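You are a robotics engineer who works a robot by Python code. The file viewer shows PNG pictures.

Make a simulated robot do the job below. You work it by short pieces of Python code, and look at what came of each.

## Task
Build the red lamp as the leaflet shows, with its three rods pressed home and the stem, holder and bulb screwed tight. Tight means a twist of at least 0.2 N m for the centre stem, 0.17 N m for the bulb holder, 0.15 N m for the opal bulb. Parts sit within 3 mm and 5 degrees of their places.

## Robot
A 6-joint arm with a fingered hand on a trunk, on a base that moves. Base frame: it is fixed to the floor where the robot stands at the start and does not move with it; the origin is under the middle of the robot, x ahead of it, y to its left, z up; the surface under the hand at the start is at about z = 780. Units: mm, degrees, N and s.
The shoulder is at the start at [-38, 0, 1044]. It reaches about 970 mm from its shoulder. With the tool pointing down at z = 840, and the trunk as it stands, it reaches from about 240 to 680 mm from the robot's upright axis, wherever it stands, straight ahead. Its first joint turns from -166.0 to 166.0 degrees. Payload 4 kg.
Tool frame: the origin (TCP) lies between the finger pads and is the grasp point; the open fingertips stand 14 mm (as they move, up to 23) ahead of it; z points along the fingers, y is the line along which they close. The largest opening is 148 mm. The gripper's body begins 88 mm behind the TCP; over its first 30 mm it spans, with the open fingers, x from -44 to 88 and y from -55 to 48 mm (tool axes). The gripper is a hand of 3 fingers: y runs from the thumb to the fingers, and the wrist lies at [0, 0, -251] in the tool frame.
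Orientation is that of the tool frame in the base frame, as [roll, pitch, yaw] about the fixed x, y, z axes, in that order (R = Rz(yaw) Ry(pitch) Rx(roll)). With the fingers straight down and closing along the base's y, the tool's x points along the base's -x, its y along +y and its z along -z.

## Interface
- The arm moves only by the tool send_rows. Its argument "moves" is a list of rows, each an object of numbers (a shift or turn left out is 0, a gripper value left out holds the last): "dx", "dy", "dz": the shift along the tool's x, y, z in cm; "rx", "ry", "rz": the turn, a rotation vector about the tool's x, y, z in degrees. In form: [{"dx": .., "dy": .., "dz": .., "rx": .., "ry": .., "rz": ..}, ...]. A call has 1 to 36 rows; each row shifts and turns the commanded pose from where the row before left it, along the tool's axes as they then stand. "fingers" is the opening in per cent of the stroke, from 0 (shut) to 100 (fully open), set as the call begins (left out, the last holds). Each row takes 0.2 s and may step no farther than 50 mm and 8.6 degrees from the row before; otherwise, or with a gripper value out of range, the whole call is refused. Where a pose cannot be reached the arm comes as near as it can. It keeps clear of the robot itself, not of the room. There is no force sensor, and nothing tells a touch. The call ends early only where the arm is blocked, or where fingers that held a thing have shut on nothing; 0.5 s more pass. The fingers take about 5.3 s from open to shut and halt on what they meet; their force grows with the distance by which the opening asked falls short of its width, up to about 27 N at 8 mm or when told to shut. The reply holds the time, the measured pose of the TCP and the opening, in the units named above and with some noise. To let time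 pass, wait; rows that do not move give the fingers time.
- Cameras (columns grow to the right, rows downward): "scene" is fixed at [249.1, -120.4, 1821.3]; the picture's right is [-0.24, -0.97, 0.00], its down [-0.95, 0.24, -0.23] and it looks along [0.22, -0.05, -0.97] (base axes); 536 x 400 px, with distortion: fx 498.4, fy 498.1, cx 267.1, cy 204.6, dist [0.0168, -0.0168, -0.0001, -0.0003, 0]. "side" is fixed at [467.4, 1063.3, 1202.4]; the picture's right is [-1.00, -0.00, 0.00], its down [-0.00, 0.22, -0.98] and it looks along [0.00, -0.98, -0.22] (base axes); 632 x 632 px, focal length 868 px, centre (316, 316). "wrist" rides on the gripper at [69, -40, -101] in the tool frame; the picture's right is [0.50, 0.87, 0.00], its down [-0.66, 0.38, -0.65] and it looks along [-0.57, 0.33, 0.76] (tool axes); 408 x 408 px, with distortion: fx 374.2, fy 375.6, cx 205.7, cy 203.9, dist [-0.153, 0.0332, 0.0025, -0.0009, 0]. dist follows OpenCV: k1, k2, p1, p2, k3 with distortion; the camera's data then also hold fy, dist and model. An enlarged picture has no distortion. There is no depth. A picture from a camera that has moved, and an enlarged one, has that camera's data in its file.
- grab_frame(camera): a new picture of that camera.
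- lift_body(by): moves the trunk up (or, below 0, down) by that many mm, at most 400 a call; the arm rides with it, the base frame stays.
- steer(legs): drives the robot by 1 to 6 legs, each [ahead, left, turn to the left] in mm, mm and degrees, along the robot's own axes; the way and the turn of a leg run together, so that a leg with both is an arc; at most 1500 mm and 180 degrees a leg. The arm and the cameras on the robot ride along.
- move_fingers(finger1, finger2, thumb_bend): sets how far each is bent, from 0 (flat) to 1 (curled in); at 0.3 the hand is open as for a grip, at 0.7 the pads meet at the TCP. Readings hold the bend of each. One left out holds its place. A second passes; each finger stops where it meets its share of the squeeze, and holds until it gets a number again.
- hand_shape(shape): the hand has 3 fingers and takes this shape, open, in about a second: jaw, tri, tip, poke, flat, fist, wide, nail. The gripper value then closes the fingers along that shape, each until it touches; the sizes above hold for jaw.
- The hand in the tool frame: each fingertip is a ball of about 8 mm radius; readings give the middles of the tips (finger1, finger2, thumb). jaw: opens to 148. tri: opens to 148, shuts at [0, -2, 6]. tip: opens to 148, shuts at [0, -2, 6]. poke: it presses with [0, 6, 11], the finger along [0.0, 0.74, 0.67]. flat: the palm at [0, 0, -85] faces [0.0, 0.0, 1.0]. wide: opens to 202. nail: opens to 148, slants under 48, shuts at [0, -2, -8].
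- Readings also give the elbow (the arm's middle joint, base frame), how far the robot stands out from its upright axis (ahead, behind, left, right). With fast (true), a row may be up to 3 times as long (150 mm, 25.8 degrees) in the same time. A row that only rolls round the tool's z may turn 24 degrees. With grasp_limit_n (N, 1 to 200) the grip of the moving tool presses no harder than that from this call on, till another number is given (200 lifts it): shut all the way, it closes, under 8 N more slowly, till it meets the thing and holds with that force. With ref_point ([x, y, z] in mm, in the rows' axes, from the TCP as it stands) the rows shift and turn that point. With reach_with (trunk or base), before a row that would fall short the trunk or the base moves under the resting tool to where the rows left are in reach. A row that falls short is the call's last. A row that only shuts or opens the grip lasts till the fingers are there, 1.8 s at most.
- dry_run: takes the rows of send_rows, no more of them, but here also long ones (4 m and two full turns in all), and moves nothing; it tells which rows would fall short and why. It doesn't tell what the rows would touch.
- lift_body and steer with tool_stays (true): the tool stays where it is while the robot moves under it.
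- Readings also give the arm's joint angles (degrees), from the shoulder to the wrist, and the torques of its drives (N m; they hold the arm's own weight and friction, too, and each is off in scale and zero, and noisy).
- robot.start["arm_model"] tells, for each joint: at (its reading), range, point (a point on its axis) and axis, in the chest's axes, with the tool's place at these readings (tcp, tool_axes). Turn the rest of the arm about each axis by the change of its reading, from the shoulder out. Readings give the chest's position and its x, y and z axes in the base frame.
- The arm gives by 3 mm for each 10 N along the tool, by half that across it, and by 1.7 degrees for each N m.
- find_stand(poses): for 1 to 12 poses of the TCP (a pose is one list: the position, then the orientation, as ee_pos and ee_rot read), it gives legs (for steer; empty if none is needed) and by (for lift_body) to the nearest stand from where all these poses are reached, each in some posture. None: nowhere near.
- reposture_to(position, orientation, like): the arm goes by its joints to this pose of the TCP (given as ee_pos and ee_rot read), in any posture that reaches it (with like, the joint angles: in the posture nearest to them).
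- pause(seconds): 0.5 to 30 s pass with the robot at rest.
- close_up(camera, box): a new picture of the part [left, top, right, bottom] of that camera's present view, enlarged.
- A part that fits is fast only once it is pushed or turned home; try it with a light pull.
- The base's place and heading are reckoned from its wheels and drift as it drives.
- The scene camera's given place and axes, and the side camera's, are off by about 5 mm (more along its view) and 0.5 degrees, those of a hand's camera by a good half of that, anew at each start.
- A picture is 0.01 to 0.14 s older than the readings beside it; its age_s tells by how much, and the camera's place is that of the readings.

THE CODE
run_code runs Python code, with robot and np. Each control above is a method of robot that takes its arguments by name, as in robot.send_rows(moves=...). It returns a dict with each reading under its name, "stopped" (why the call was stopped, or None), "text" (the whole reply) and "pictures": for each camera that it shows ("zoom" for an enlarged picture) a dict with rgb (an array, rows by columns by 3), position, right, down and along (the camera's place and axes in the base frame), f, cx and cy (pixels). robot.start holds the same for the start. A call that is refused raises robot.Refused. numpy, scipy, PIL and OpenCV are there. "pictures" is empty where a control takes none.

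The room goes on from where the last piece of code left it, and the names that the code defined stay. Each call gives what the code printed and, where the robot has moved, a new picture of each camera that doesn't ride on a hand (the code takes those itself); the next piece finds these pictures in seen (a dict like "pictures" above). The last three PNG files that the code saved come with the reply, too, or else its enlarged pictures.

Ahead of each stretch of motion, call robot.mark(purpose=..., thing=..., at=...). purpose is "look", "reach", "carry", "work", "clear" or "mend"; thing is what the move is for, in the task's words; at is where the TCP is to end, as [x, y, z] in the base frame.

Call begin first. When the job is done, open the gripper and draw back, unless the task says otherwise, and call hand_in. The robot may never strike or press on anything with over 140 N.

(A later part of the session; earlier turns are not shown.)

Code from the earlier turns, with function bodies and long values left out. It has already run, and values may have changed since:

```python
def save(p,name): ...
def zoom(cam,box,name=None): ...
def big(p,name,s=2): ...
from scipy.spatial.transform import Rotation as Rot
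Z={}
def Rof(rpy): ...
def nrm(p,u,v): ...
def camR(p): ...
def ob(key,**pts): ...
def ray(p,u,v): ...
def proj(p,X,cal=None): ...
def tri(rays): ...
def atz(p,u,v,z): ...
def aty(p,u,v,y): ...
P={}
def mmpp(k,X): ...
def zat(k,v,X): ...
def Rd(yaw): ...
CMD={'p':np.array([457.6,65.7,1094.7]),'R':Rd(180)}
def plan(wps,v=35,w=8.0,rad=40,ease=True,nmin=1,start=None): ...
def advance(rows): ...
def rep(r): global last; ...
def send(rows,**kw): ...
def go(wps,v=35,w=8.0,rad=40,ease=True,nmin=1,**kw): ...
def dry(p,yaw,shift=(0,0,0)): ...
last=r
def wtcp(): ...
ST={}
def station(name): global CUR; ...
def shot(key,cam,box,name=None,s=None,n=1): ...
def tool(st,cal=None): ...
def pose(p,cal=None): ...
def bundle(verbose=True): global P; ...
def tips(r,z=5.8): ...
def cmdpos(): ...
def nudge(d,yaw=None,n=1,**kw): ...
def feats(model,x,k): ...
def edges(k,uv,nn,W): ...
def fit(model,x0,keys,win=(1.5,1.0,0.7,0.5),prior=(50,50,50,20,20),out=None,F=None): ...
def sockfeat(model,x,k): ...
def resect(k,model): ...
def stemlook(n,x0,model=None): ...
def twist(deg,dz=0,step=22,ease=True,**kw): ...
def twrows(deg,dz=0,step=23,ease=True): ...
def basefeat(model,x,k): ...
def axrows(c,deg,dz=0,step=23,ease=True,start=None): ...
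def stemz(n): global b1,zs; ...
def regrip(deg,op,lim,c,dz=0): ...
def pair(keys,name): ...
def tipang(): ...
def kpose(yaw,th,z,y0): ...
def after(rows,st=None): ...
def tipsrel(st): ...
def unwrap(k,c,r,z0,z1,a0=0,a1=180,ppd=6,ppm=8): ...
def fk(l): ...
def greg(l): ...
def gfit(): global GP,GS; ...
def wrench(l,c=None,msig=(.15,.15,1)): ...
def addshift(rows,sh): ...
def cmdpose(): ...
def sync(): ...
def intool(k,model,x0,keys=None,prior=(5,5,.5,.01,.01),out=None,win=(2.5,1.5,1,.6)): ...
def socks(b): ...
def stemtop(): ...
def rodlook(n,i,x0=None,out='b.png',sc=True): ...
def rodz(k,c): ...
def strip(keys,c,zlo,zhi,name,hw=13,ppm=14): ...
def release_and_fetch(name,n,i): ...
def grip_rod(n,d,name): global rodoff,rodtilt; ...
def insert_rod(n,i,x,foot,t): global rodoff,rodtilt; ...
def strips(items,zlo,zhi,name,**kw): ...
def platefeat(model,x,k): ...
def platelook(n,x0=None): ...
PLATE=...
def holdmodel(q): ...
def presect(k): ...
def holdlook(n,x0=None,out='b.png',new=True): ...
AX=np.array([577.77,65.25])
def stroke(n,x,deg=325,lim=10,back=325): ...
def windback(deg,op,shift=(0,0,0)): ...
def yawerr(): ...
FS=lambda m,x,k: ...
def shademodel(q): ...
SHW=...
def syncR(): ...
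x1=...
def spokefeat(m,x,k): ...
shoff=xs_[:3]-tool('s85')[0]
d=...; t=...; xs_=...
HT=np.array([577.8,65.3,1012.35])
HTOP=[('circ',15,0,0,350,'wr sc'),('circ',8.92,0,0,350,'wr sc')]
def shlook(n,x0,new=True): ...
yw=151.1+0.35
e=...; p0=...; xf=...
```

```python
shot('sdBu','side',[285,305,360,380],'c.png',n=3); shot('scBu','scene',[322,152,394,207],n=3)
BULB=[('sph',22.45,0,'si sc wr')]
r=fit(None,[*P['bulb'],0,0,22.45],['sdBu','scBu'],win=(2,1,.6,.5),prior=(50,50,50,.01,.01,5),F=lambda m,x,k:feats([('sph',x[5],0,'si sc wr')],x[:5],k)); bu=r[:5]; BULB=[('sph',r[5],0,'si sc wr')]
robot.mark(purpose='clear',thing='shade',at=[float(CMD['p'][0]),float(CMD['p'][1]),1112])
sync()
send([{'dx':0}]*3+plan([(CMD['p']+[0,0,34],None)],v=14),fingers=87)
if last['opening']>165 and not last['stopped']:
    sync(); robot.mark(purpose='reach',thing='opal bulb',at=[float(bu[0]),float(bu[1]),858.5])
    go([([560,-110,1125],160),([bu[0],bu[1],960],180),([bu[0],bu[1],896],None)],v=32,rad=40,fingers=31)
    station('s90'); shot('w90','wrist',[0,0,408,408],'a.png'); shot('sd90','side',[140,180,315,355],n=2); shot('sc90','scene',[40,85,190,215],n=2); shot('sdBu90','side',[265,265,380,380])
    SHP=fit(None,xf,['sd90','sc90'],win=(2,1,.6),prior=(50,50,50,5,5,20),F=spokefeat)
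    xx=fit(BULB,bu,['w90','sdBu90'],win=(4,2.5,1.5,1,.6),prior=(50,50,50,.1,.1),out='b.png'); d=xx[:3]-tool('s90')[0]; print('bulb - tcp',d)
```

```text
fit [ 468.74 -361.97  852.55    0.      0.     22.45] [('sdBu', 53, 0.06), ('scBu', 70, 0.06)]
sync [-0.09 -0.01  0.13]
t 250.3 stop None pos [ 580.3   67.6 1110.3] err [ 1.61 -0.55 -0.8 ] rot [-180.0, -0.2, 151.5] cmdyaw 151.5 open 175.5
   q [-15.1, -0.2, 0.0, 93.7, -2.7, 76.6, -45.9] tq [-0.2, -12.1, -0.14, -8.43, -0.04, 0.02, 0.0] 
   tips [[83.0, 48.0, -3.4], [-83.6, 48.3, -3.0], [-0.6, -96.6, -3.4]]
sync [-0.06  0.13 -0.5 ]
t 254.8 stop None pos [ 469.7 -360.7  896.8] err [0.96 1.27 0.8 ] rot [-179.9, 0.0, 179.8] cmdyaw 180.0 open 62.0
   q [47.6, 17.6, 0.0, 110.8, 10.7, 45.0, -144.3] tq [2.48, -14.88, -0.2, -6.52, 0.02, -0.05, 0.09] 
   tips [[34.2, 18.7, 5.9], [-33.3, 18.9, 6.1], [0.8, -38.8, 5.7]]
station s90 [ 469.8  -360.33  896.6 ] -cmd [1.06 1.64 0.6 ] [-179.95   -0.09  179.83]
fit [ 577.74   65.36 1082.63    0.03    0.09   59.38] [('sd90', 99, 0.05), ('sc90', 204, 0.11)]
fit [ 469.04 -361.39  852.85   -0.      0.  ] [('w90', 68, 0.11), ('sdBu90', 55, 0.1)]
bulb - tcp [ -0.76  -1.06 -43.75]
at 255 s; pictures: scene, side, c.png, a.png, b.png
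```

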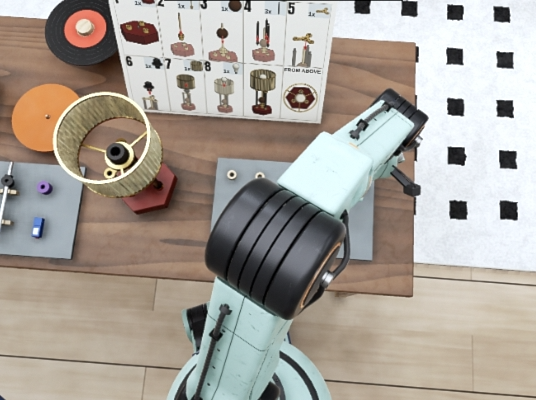

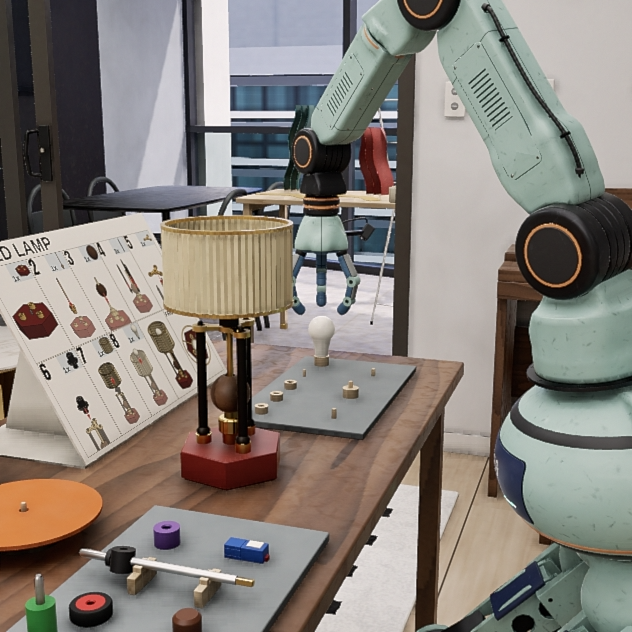

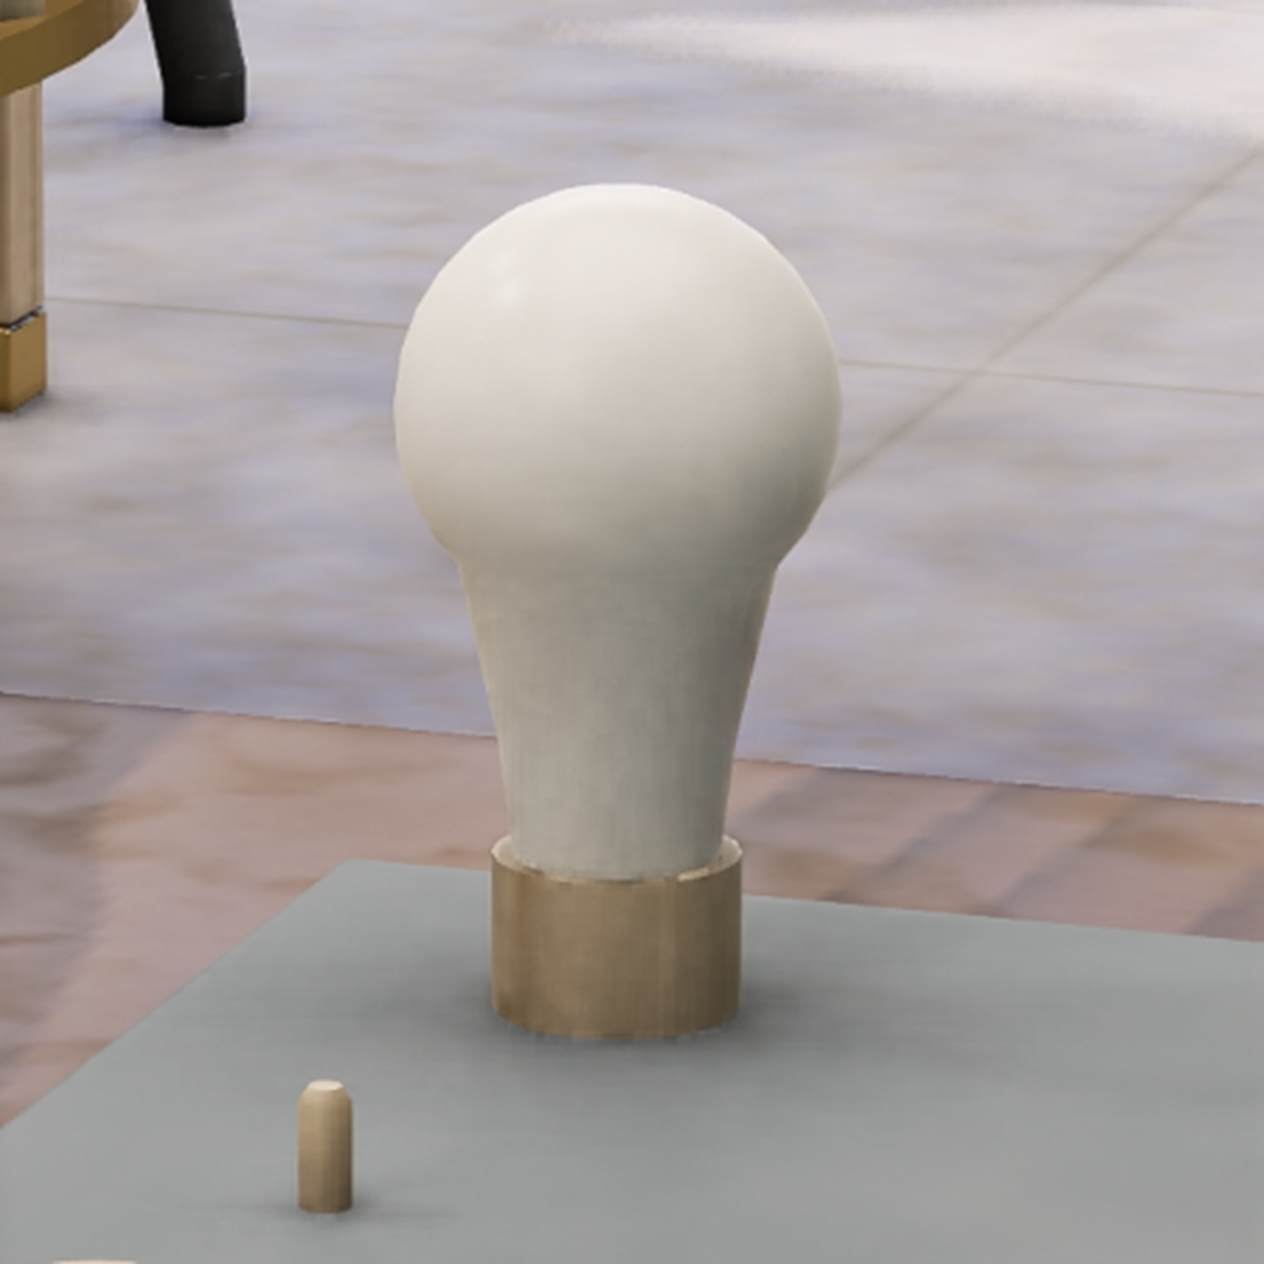

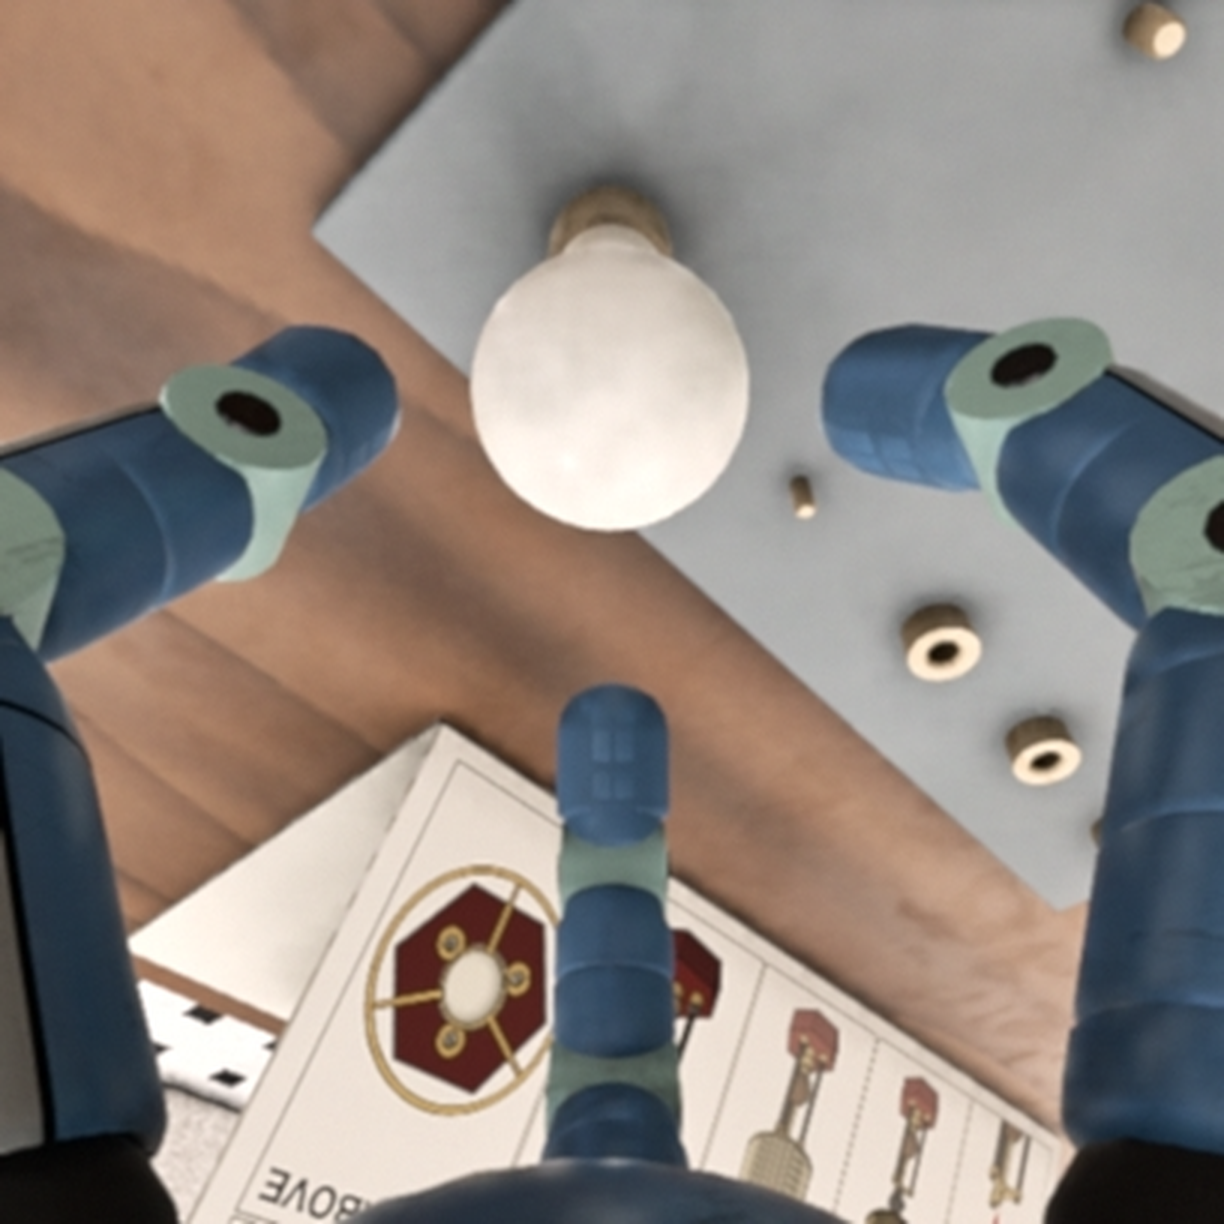

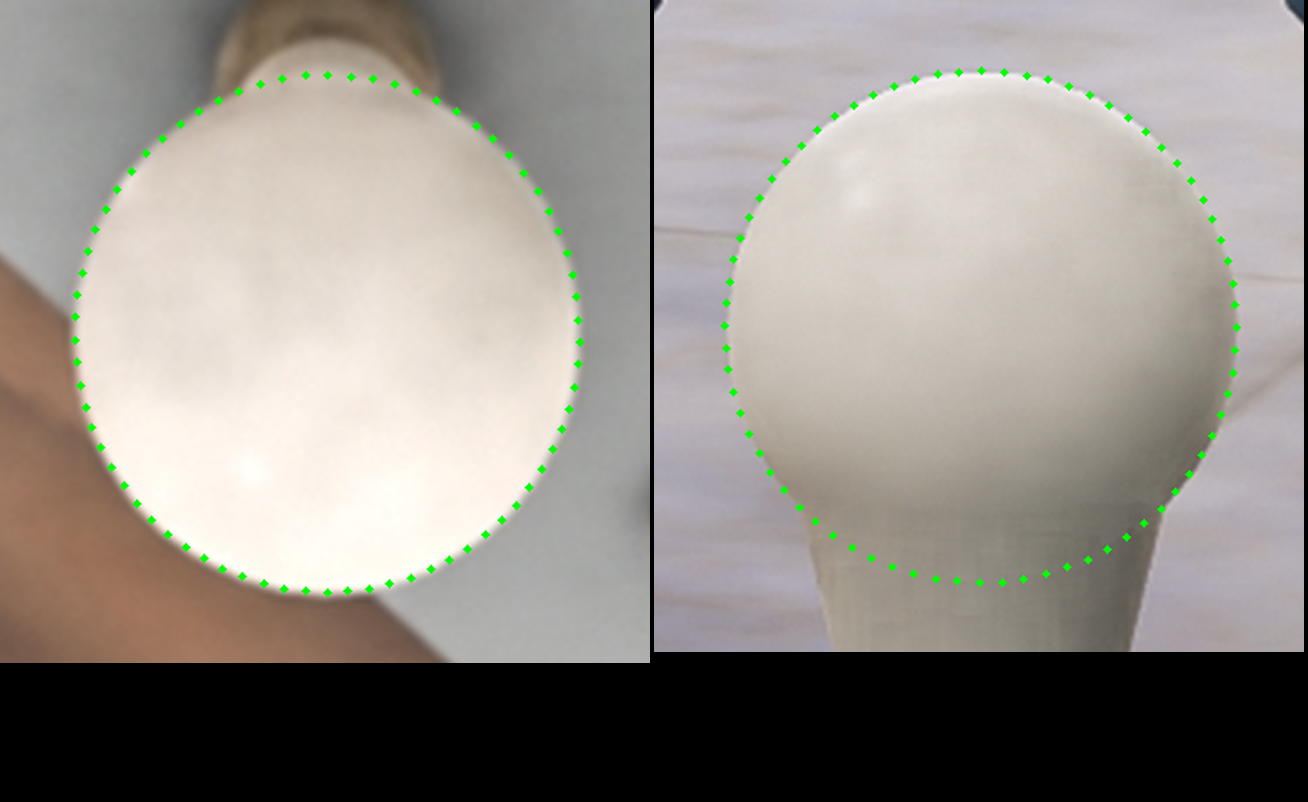

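```python
sync()
go([([bu[0],bu[1]+.1,858.0],None)],v=12,fingers=29)
station('s91'); shot('w91','wrist',[0,0,408,408],'a.png'); shot('sd91','side',[270,285,370,385],'c.png')
xx=fit(BULB,bu,['w91','sd91'],win=(4,2.5,1.5,1,.6),prior=(50,50,50,.1,.1),out='b.png'); d=xx[:3]-tool('s91')[0]; print('bulb - tcp',d)
if np.hypot(*d[:2])<2.5 and abs(d[2]+5.2)<2.5 and np.linalg.norm(xx[:3]-bu[:3])<2:
    rows=plan([(CMD['p']+0.8*(d+[0,0,5.2]),None)],ease=False)
    send(rows+[{'dx':0}]*5,fingers=0,grasp_limit_n=9)
    station('s92'); shot('w92','wrist',[0,0,408,408],'a.png'); shot('sd92','side',[270,285,370,385],'c.png')
    xx=fit(BULB,bu,['w92','sd92'],win=(2.5,1.5,1,.6),prior=(50,50,50,.1,.1),out='b.png'); d=xx[:3]-tool('s92')[0]; print('bulb - tcp',d,tipang(),wrench(last)[0])
```

```text
sync [ 1.23 -0.37  0.1 ]
t 256.2 stop None pos [ 469.6 -362.6  857.9] err [ 0.86 -0.73 -0.1 ] rot [-179.9, 0.0, 179.8] cmdyaw 180.0 open 60.4
   q [47.1, 21.7, 0.0, 112.0, 11.8, 39.8, -145.3] tq [2.6, -16.0, -0.16, -5.76, 0.03, -0.15, -0.03] 
   tips [[32.2, 19.1, 5.1], [-31.3, 18.9, 4.5], [-0.7, -37.5, 5.7]]
station s91 [ 469.17 -362.41  858.44] -cmd [ 0.43 -0.54  0.44] [-179.96   -0.06  179.8 ]
fit [ 468.67 -361.42  852.54    0.     -0.  ] [('w91', 63, 0.18), ('sd91', 53, 0.23)]
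bulb - tcp [-0.5   0.99 -5.9 ]
t 257.7 stop None pos [ 468.6 -362.2  857.2] err [ 0.26 -1.12 -0.24] rot [-179.9, 0.0, 179.8] cmdyaw 180.0 open 40.1
   q [47.1, 21.6, 0.0, 112.4, 11.8, 39.5, -145.3] tq [2.22, -15.56, 0.03, -5.96, -0.07, 0.03, -0.01] 
   tips [[23.0, 13.2, 5.0], [-23.8, 14.8, 5.1], [0.6, -26.0, 5.5]]
station s92 [ 468.62 -361.82  857.25] -cmd [ 0.29 -0.74 -0.19] [-179.95   -0.08  179.8 ]
fit [ 469.09 -361.14  854.73   -0.      0.  ] [('w92', 53, 0.07), ('sd92', 38, 0.08)]
bulb - tcp [ 0.47  0.68 -2.52] [-0.15 -1.88  1.32] [-0.16  0.26  0.35  0.01  0.02  0.06]
at 258 s; pictures: scene, side, a.png, c.png, b.png
```

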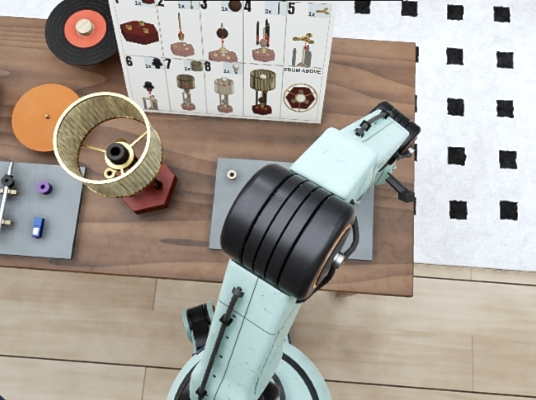

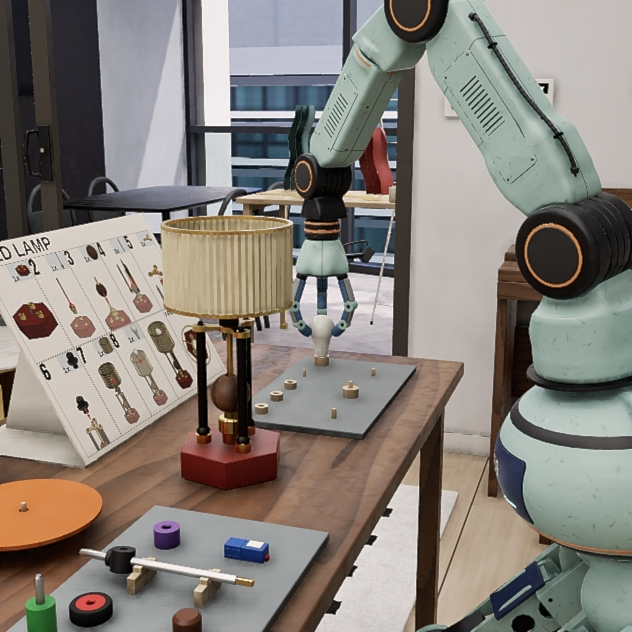

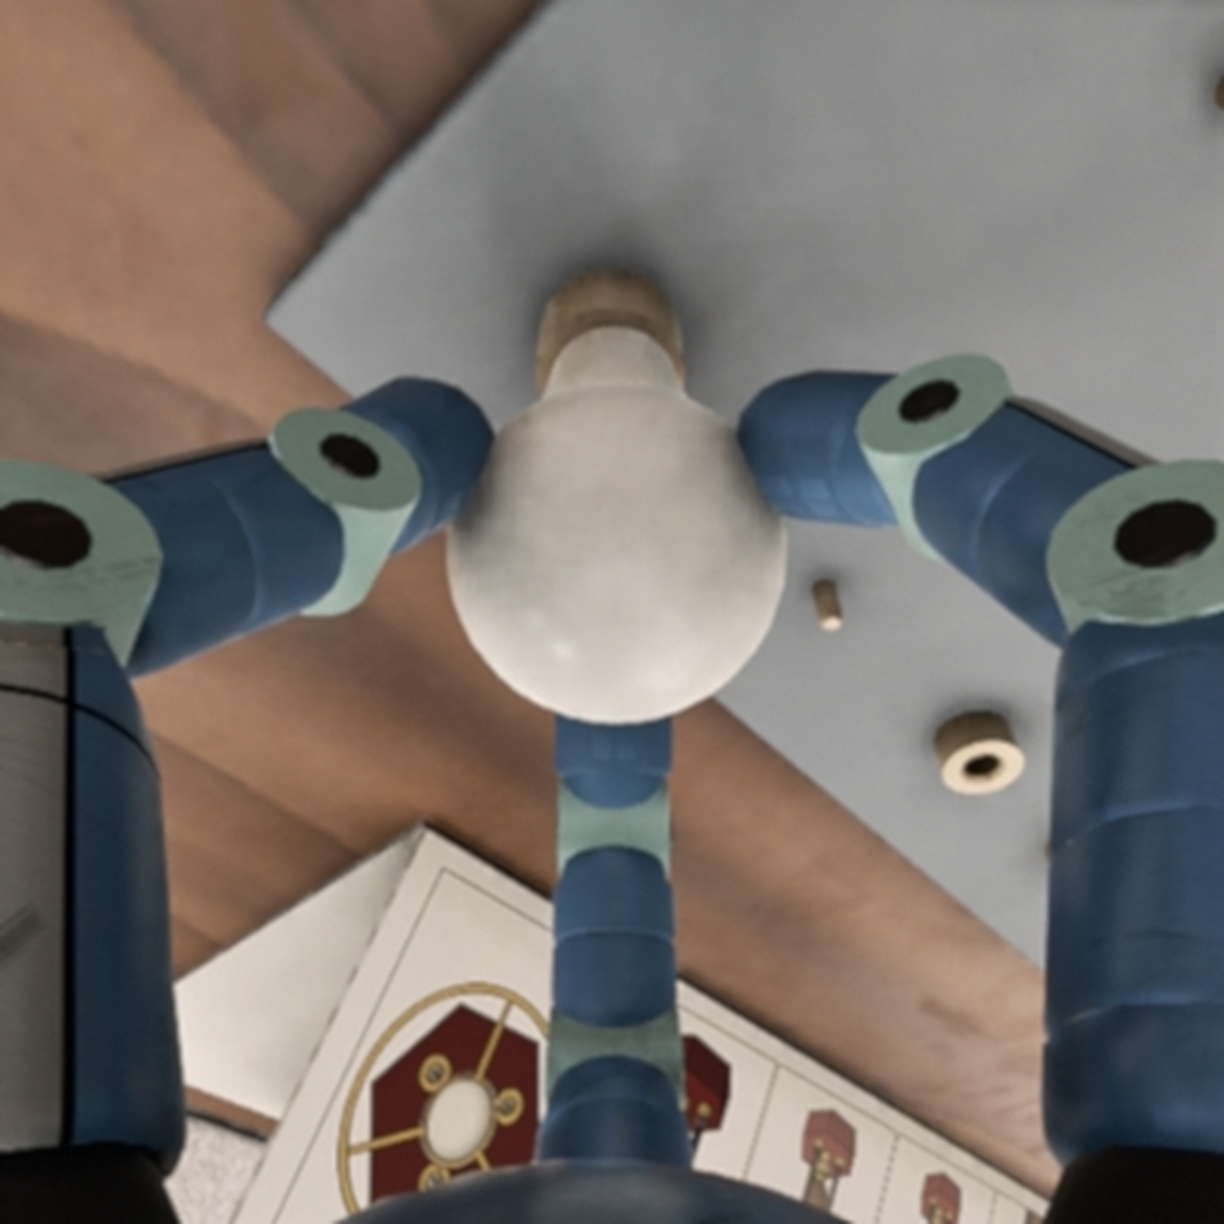

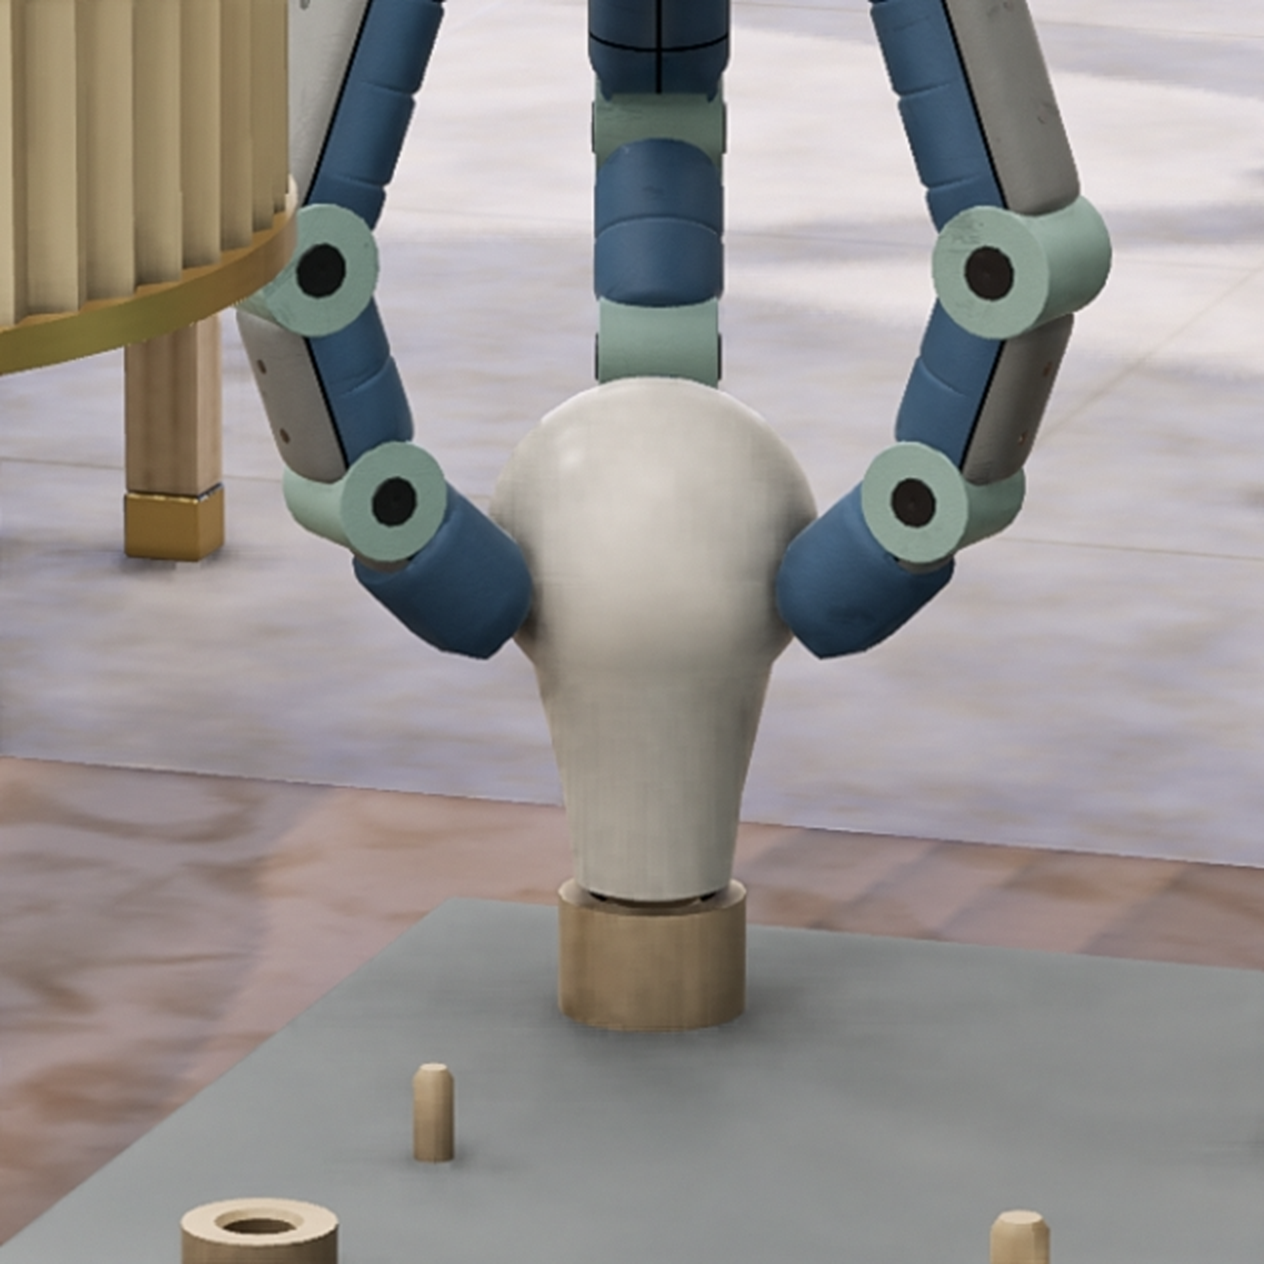

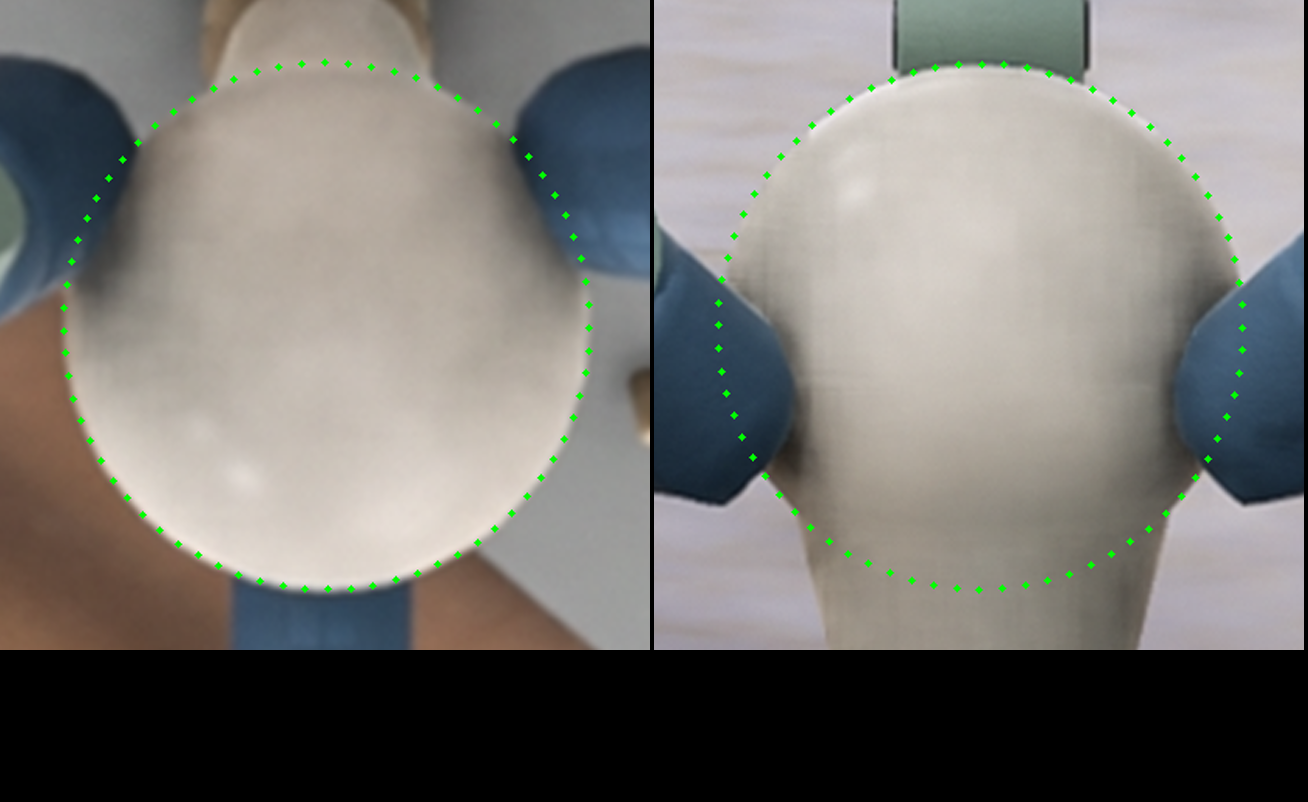

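```python
sync(); robot.mark(purpose='carry',thing='opal bulb',at=[float(AX[0]),float(AX[1]),1068])
c=AX+[0.6,-0.3]
rows=plan([(CMD['p']+[0,0,24],None),(CMD['p']+[0,0,90],None),([c[0]-45,c[1]-160,1180],240),([c[0],c[1],1176],268),([c[0],c[1],1156],None)],v=32,rad=24)
r=robot.dry_run(moves=rows); print(r['text'],len(rows))
if 'every row' in r['text']:
    send(rows)
    station('s93'); shot('w93','wrist',[0,0,408,408],'a.png'); shot('sd93','side',[170,120,280,230],'c.png',n=2); shot('sc93','scene',[40,85,170,200],'b.png',n=2)
```

```text
sync [-0.27 -0.46  0.36]
every row is in reach
fingertips at the last pose, as now bent (base frame): [[564.0, 43.0, 1151.0], [565.0, 90.0, 1151.0], [604.0, 65.0, 1151.0]] 23
t 262.8 stop None pos [ 577.6   64.6 1156. ] err [-0.77 -0.35  0.  ] rot [180.0, 0.0, -92.0] cmdyaw -92.0 open 39.9
   q [-15.0, -1.1, 0.0, 87.4, -2.7, 83.6, -162.6] tq [0.25, -12.36, 0.24, -8.03, 0.03, -0.11, 0.01] 
   tips [[23.5, 14.0, 4.3], [-23.8, 14.8, 5.1], [0.6, -26.0, 5.5]]
station s93 [ 578.09   64.75 1155.82] -cmd [-0.28 -0.2  -0.18] [-179.98   -0.01  -91.99]
at 263 s; pictures: scene, side, a.png, c.png, b.png
```

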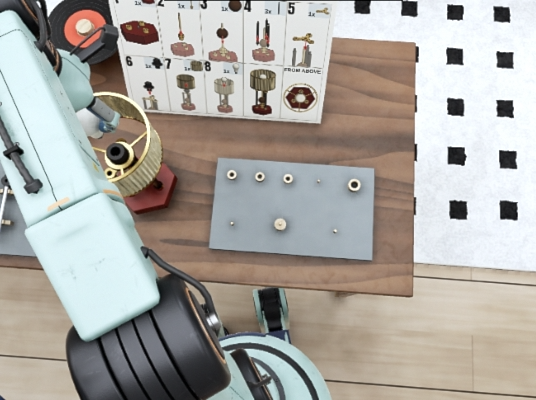

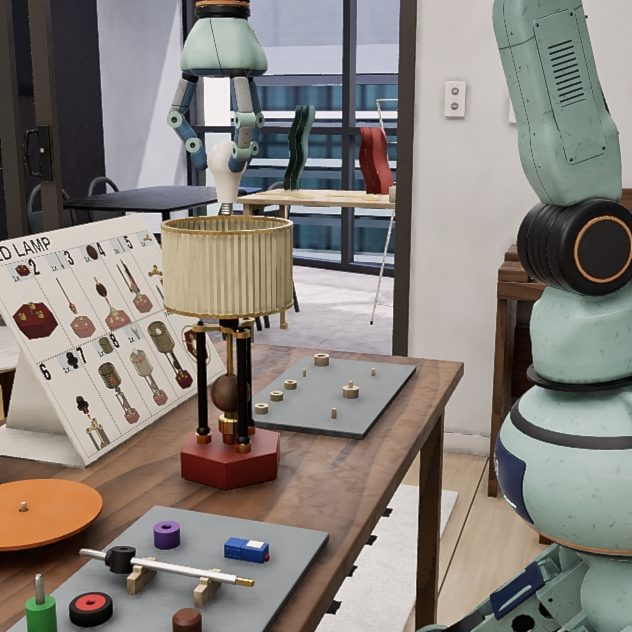

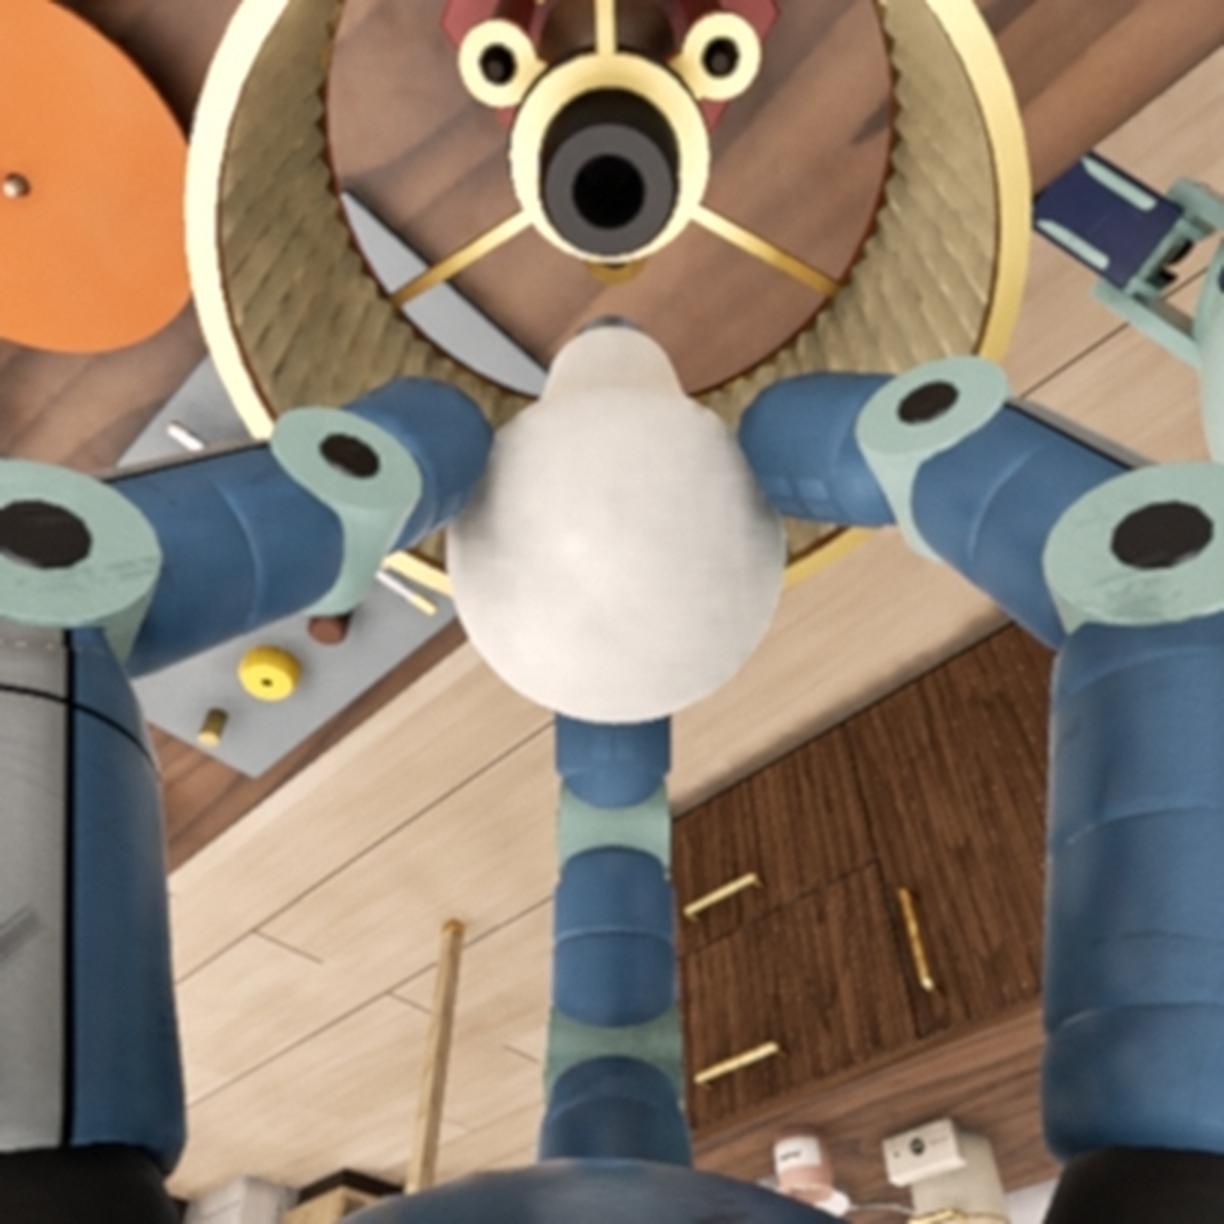

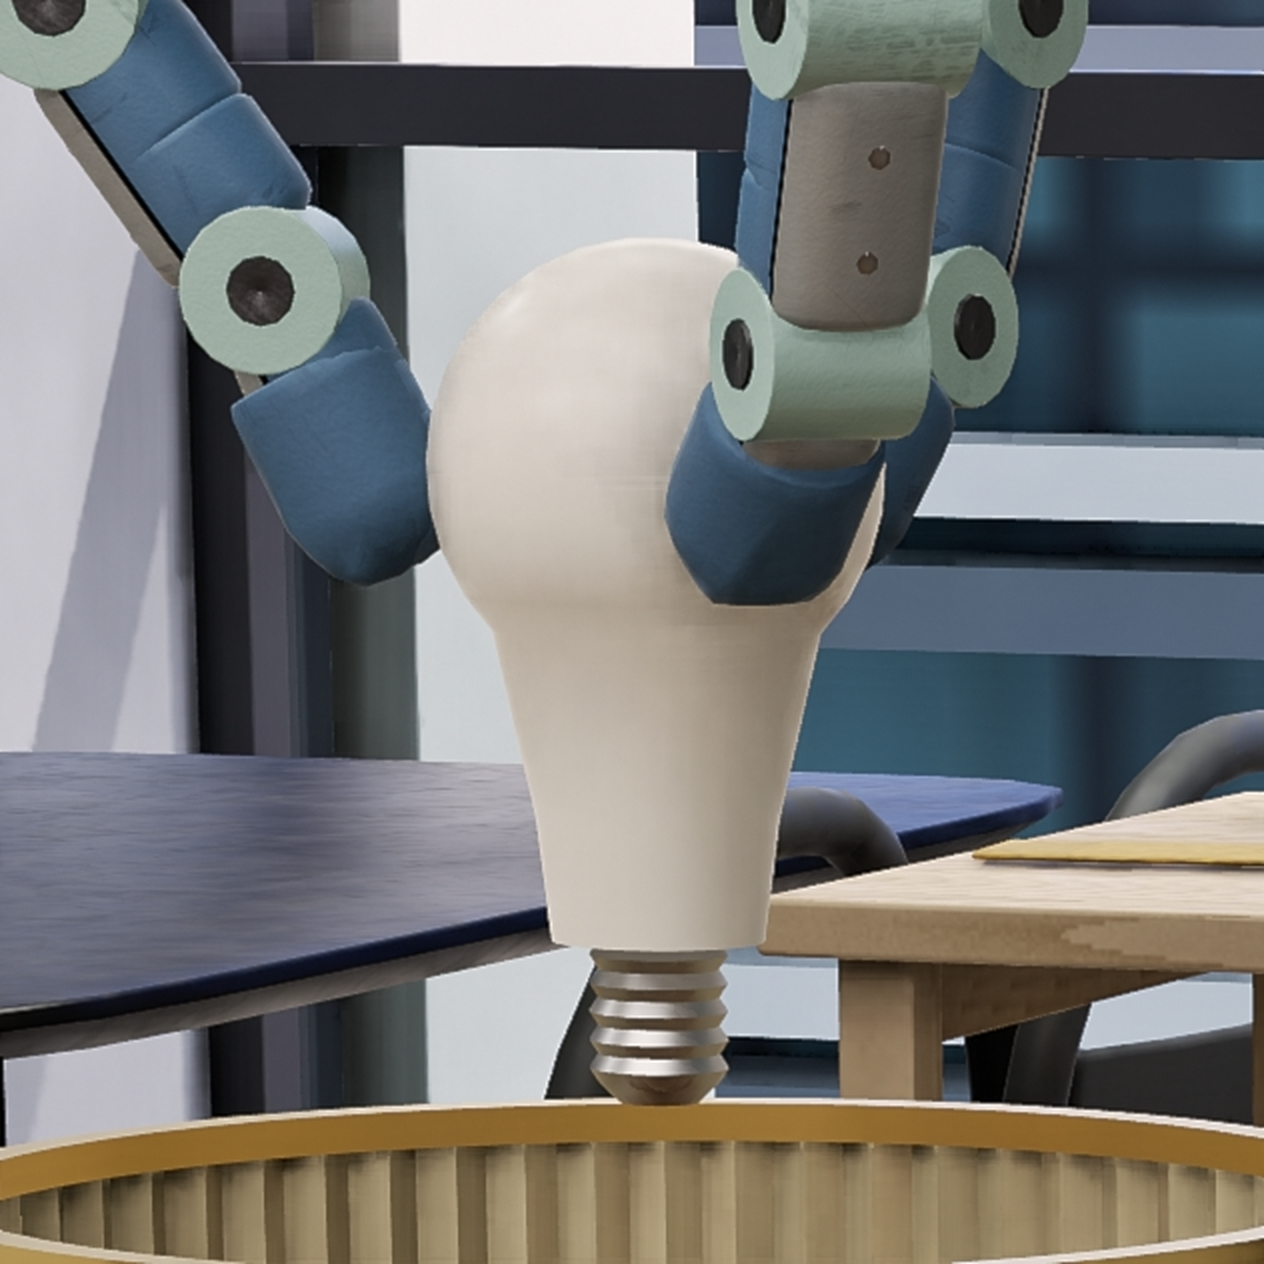

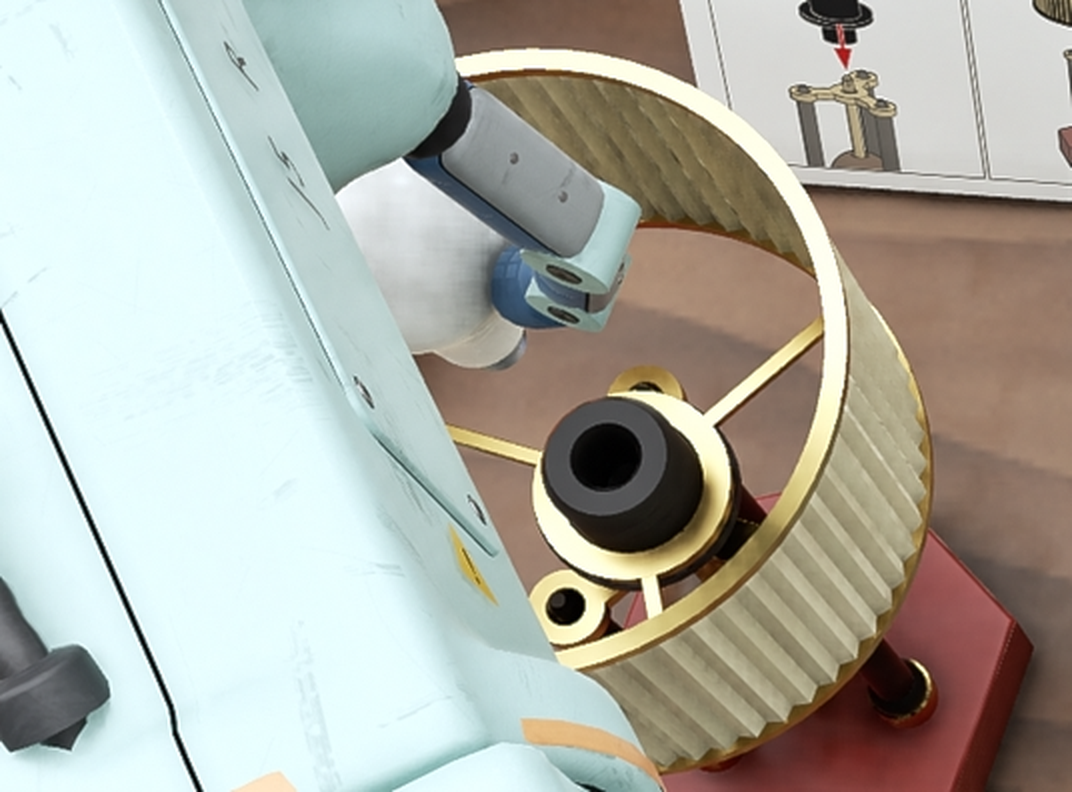

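```python
BULB=[('sph',22.45,0,'si sc wr'),('circ',10.5,-47,-60,60,'wr sc si'),('circ',10.5,-47,-55,55,'wr sc si'),('cyl',10.62,-46.2,-45.8,'si')]
RIM=[('circ',75.93,0,0,350,'wr'),('circ',70.85,0,0,350,'wr'),('circ',25.12,-91.4,-100,100,'wr'),('circ',15,HT[2]-SHP[2],-80,80,'wr')]
def sresect(k):
    xx=fit(RIM,SHP,[k],win=(3,2,1,.6),prior=(5,5,3,.1,.1,3),F=spokefeat); ST[Z[k]['st']]['c'][:3]-=xx[:3]-SHP[:3]; print('tcp',tool(Z[k]['st'])[0],'cmd',CMD['p'])
def bulook(n,x0=None,new=True,side=False):
    k=str(n)
    if new: station('s'+k); shot('w'+k,'wrist',[0,0,408,408],'a.png'); shot('sd'+k,'side',[140,150,315,325]); shot('sc'+k,'scene',[55,100,165,190],'c.png')
    sresect('w'+k); t=tool('s'+k)[0]
    x=fit(BULB,x0 if x0 is not None else [*(t+[0,0,-2.5]),0,0],['w'+k,'sc'+k]+['sd'+k]*side,win=(3,2,1,.6),prior=(50,50,50,3,3),out='b.png')
    tip=x[:3]-62.6*np.r_[np.tan(np.radians(x[3:5])),1]
    print('bulb-tcp',x[:3]-t,'tip-holder',tip-HT,'gap',round(x[2]-47-HT[2],2),tipang(),wrench(last,msig=(.05,.05,1))[0]); return x,tip-HT,t
x,e,t=bulook(93,new=False,side=True)
if np.hypot(*e[:2])<3 and np.hypot(*x[3:5])<2:
    sync(); p0=CMD['p']+np.r_[-.8*e[:2],0]
    go([(p0+[0,0,-20],None),(p0+[0,0,-e[2]+4],None)],v=16,rad=5)
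    x,e,t=bulook(94,[*HT[:2],HT[2]+66.6,*x[3:5]],side=True)
```

```text
fit [ 578.73   65.47 1082.55   -0.02    0.05   59.7 ] [('w93', 116, 0.07)]
tcp [ 577.1    64.64 1155.9 ] cmd [ 578.37   64.95 1156.  ]
fit [ 576.31   65.6  1152.93   -0.94   -0.35] [('w93', 78, 0.09), ('sc93', 59, 0.24), ('sd93', 93, 0.07)]
bulb-tcp [-0.8   0.96 -2.97] tip-holder [-0.47  0.68 77.98] gap 93.58 [ 0.78 -1.88  1.32] [-0.04  0.13  1.23  0.02 -0.    0.02]
sync [ 0.03  0.98 -0.03]
t 264.4 stop None pos [ 579.8   63.9 1080.3] err [ 1.02 -1.49 -1.69] rot [-179.9, 0.0, -92.1] cmdyaw -92.0 open 39.9
   q [-14.4, 0.3, 0.0, 98.0, -2.7, 71.5, -162.6] tq [-0.46, -11.27, 0.64, -8.33, -0.1, -0.17, 0.13] 
   tips [[23.5, 14.0, 4.3], [-23.8, 14.8, 5.1], [0.6, -26.0, 5.5]]
station s94 [ 579.46   64.04 1080.61] -cmd [ 0.69 -1.35 -1.38] [-179.95   -0.03  -92.09]
fit [ 578.41   65.16 1081.76   -0.03    0.08   59.75] [('w94', 113, 0.08)]
tcp [ 578.79   64.24 1081.48] cmd [ 578.78   65.39 1081.99]
fit [ 577.93   65.21 1078.57    1.63    0.52] [('w94', 72, 0.12), ('sc94', 45, 0.25), ('sd94', 67, 0.09)]
bulb-tcp [-0.85  0.98 -2.91] tip-holder [-1.65 -0.65  3.62] gap 19.22 [ 0.78 -1.88  1.32] [ 0.67  0.08 -0.67 -0.03  0.02 -0.06]
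at 264 s; pictures: scene, side, a.png, c.png, b.png
```

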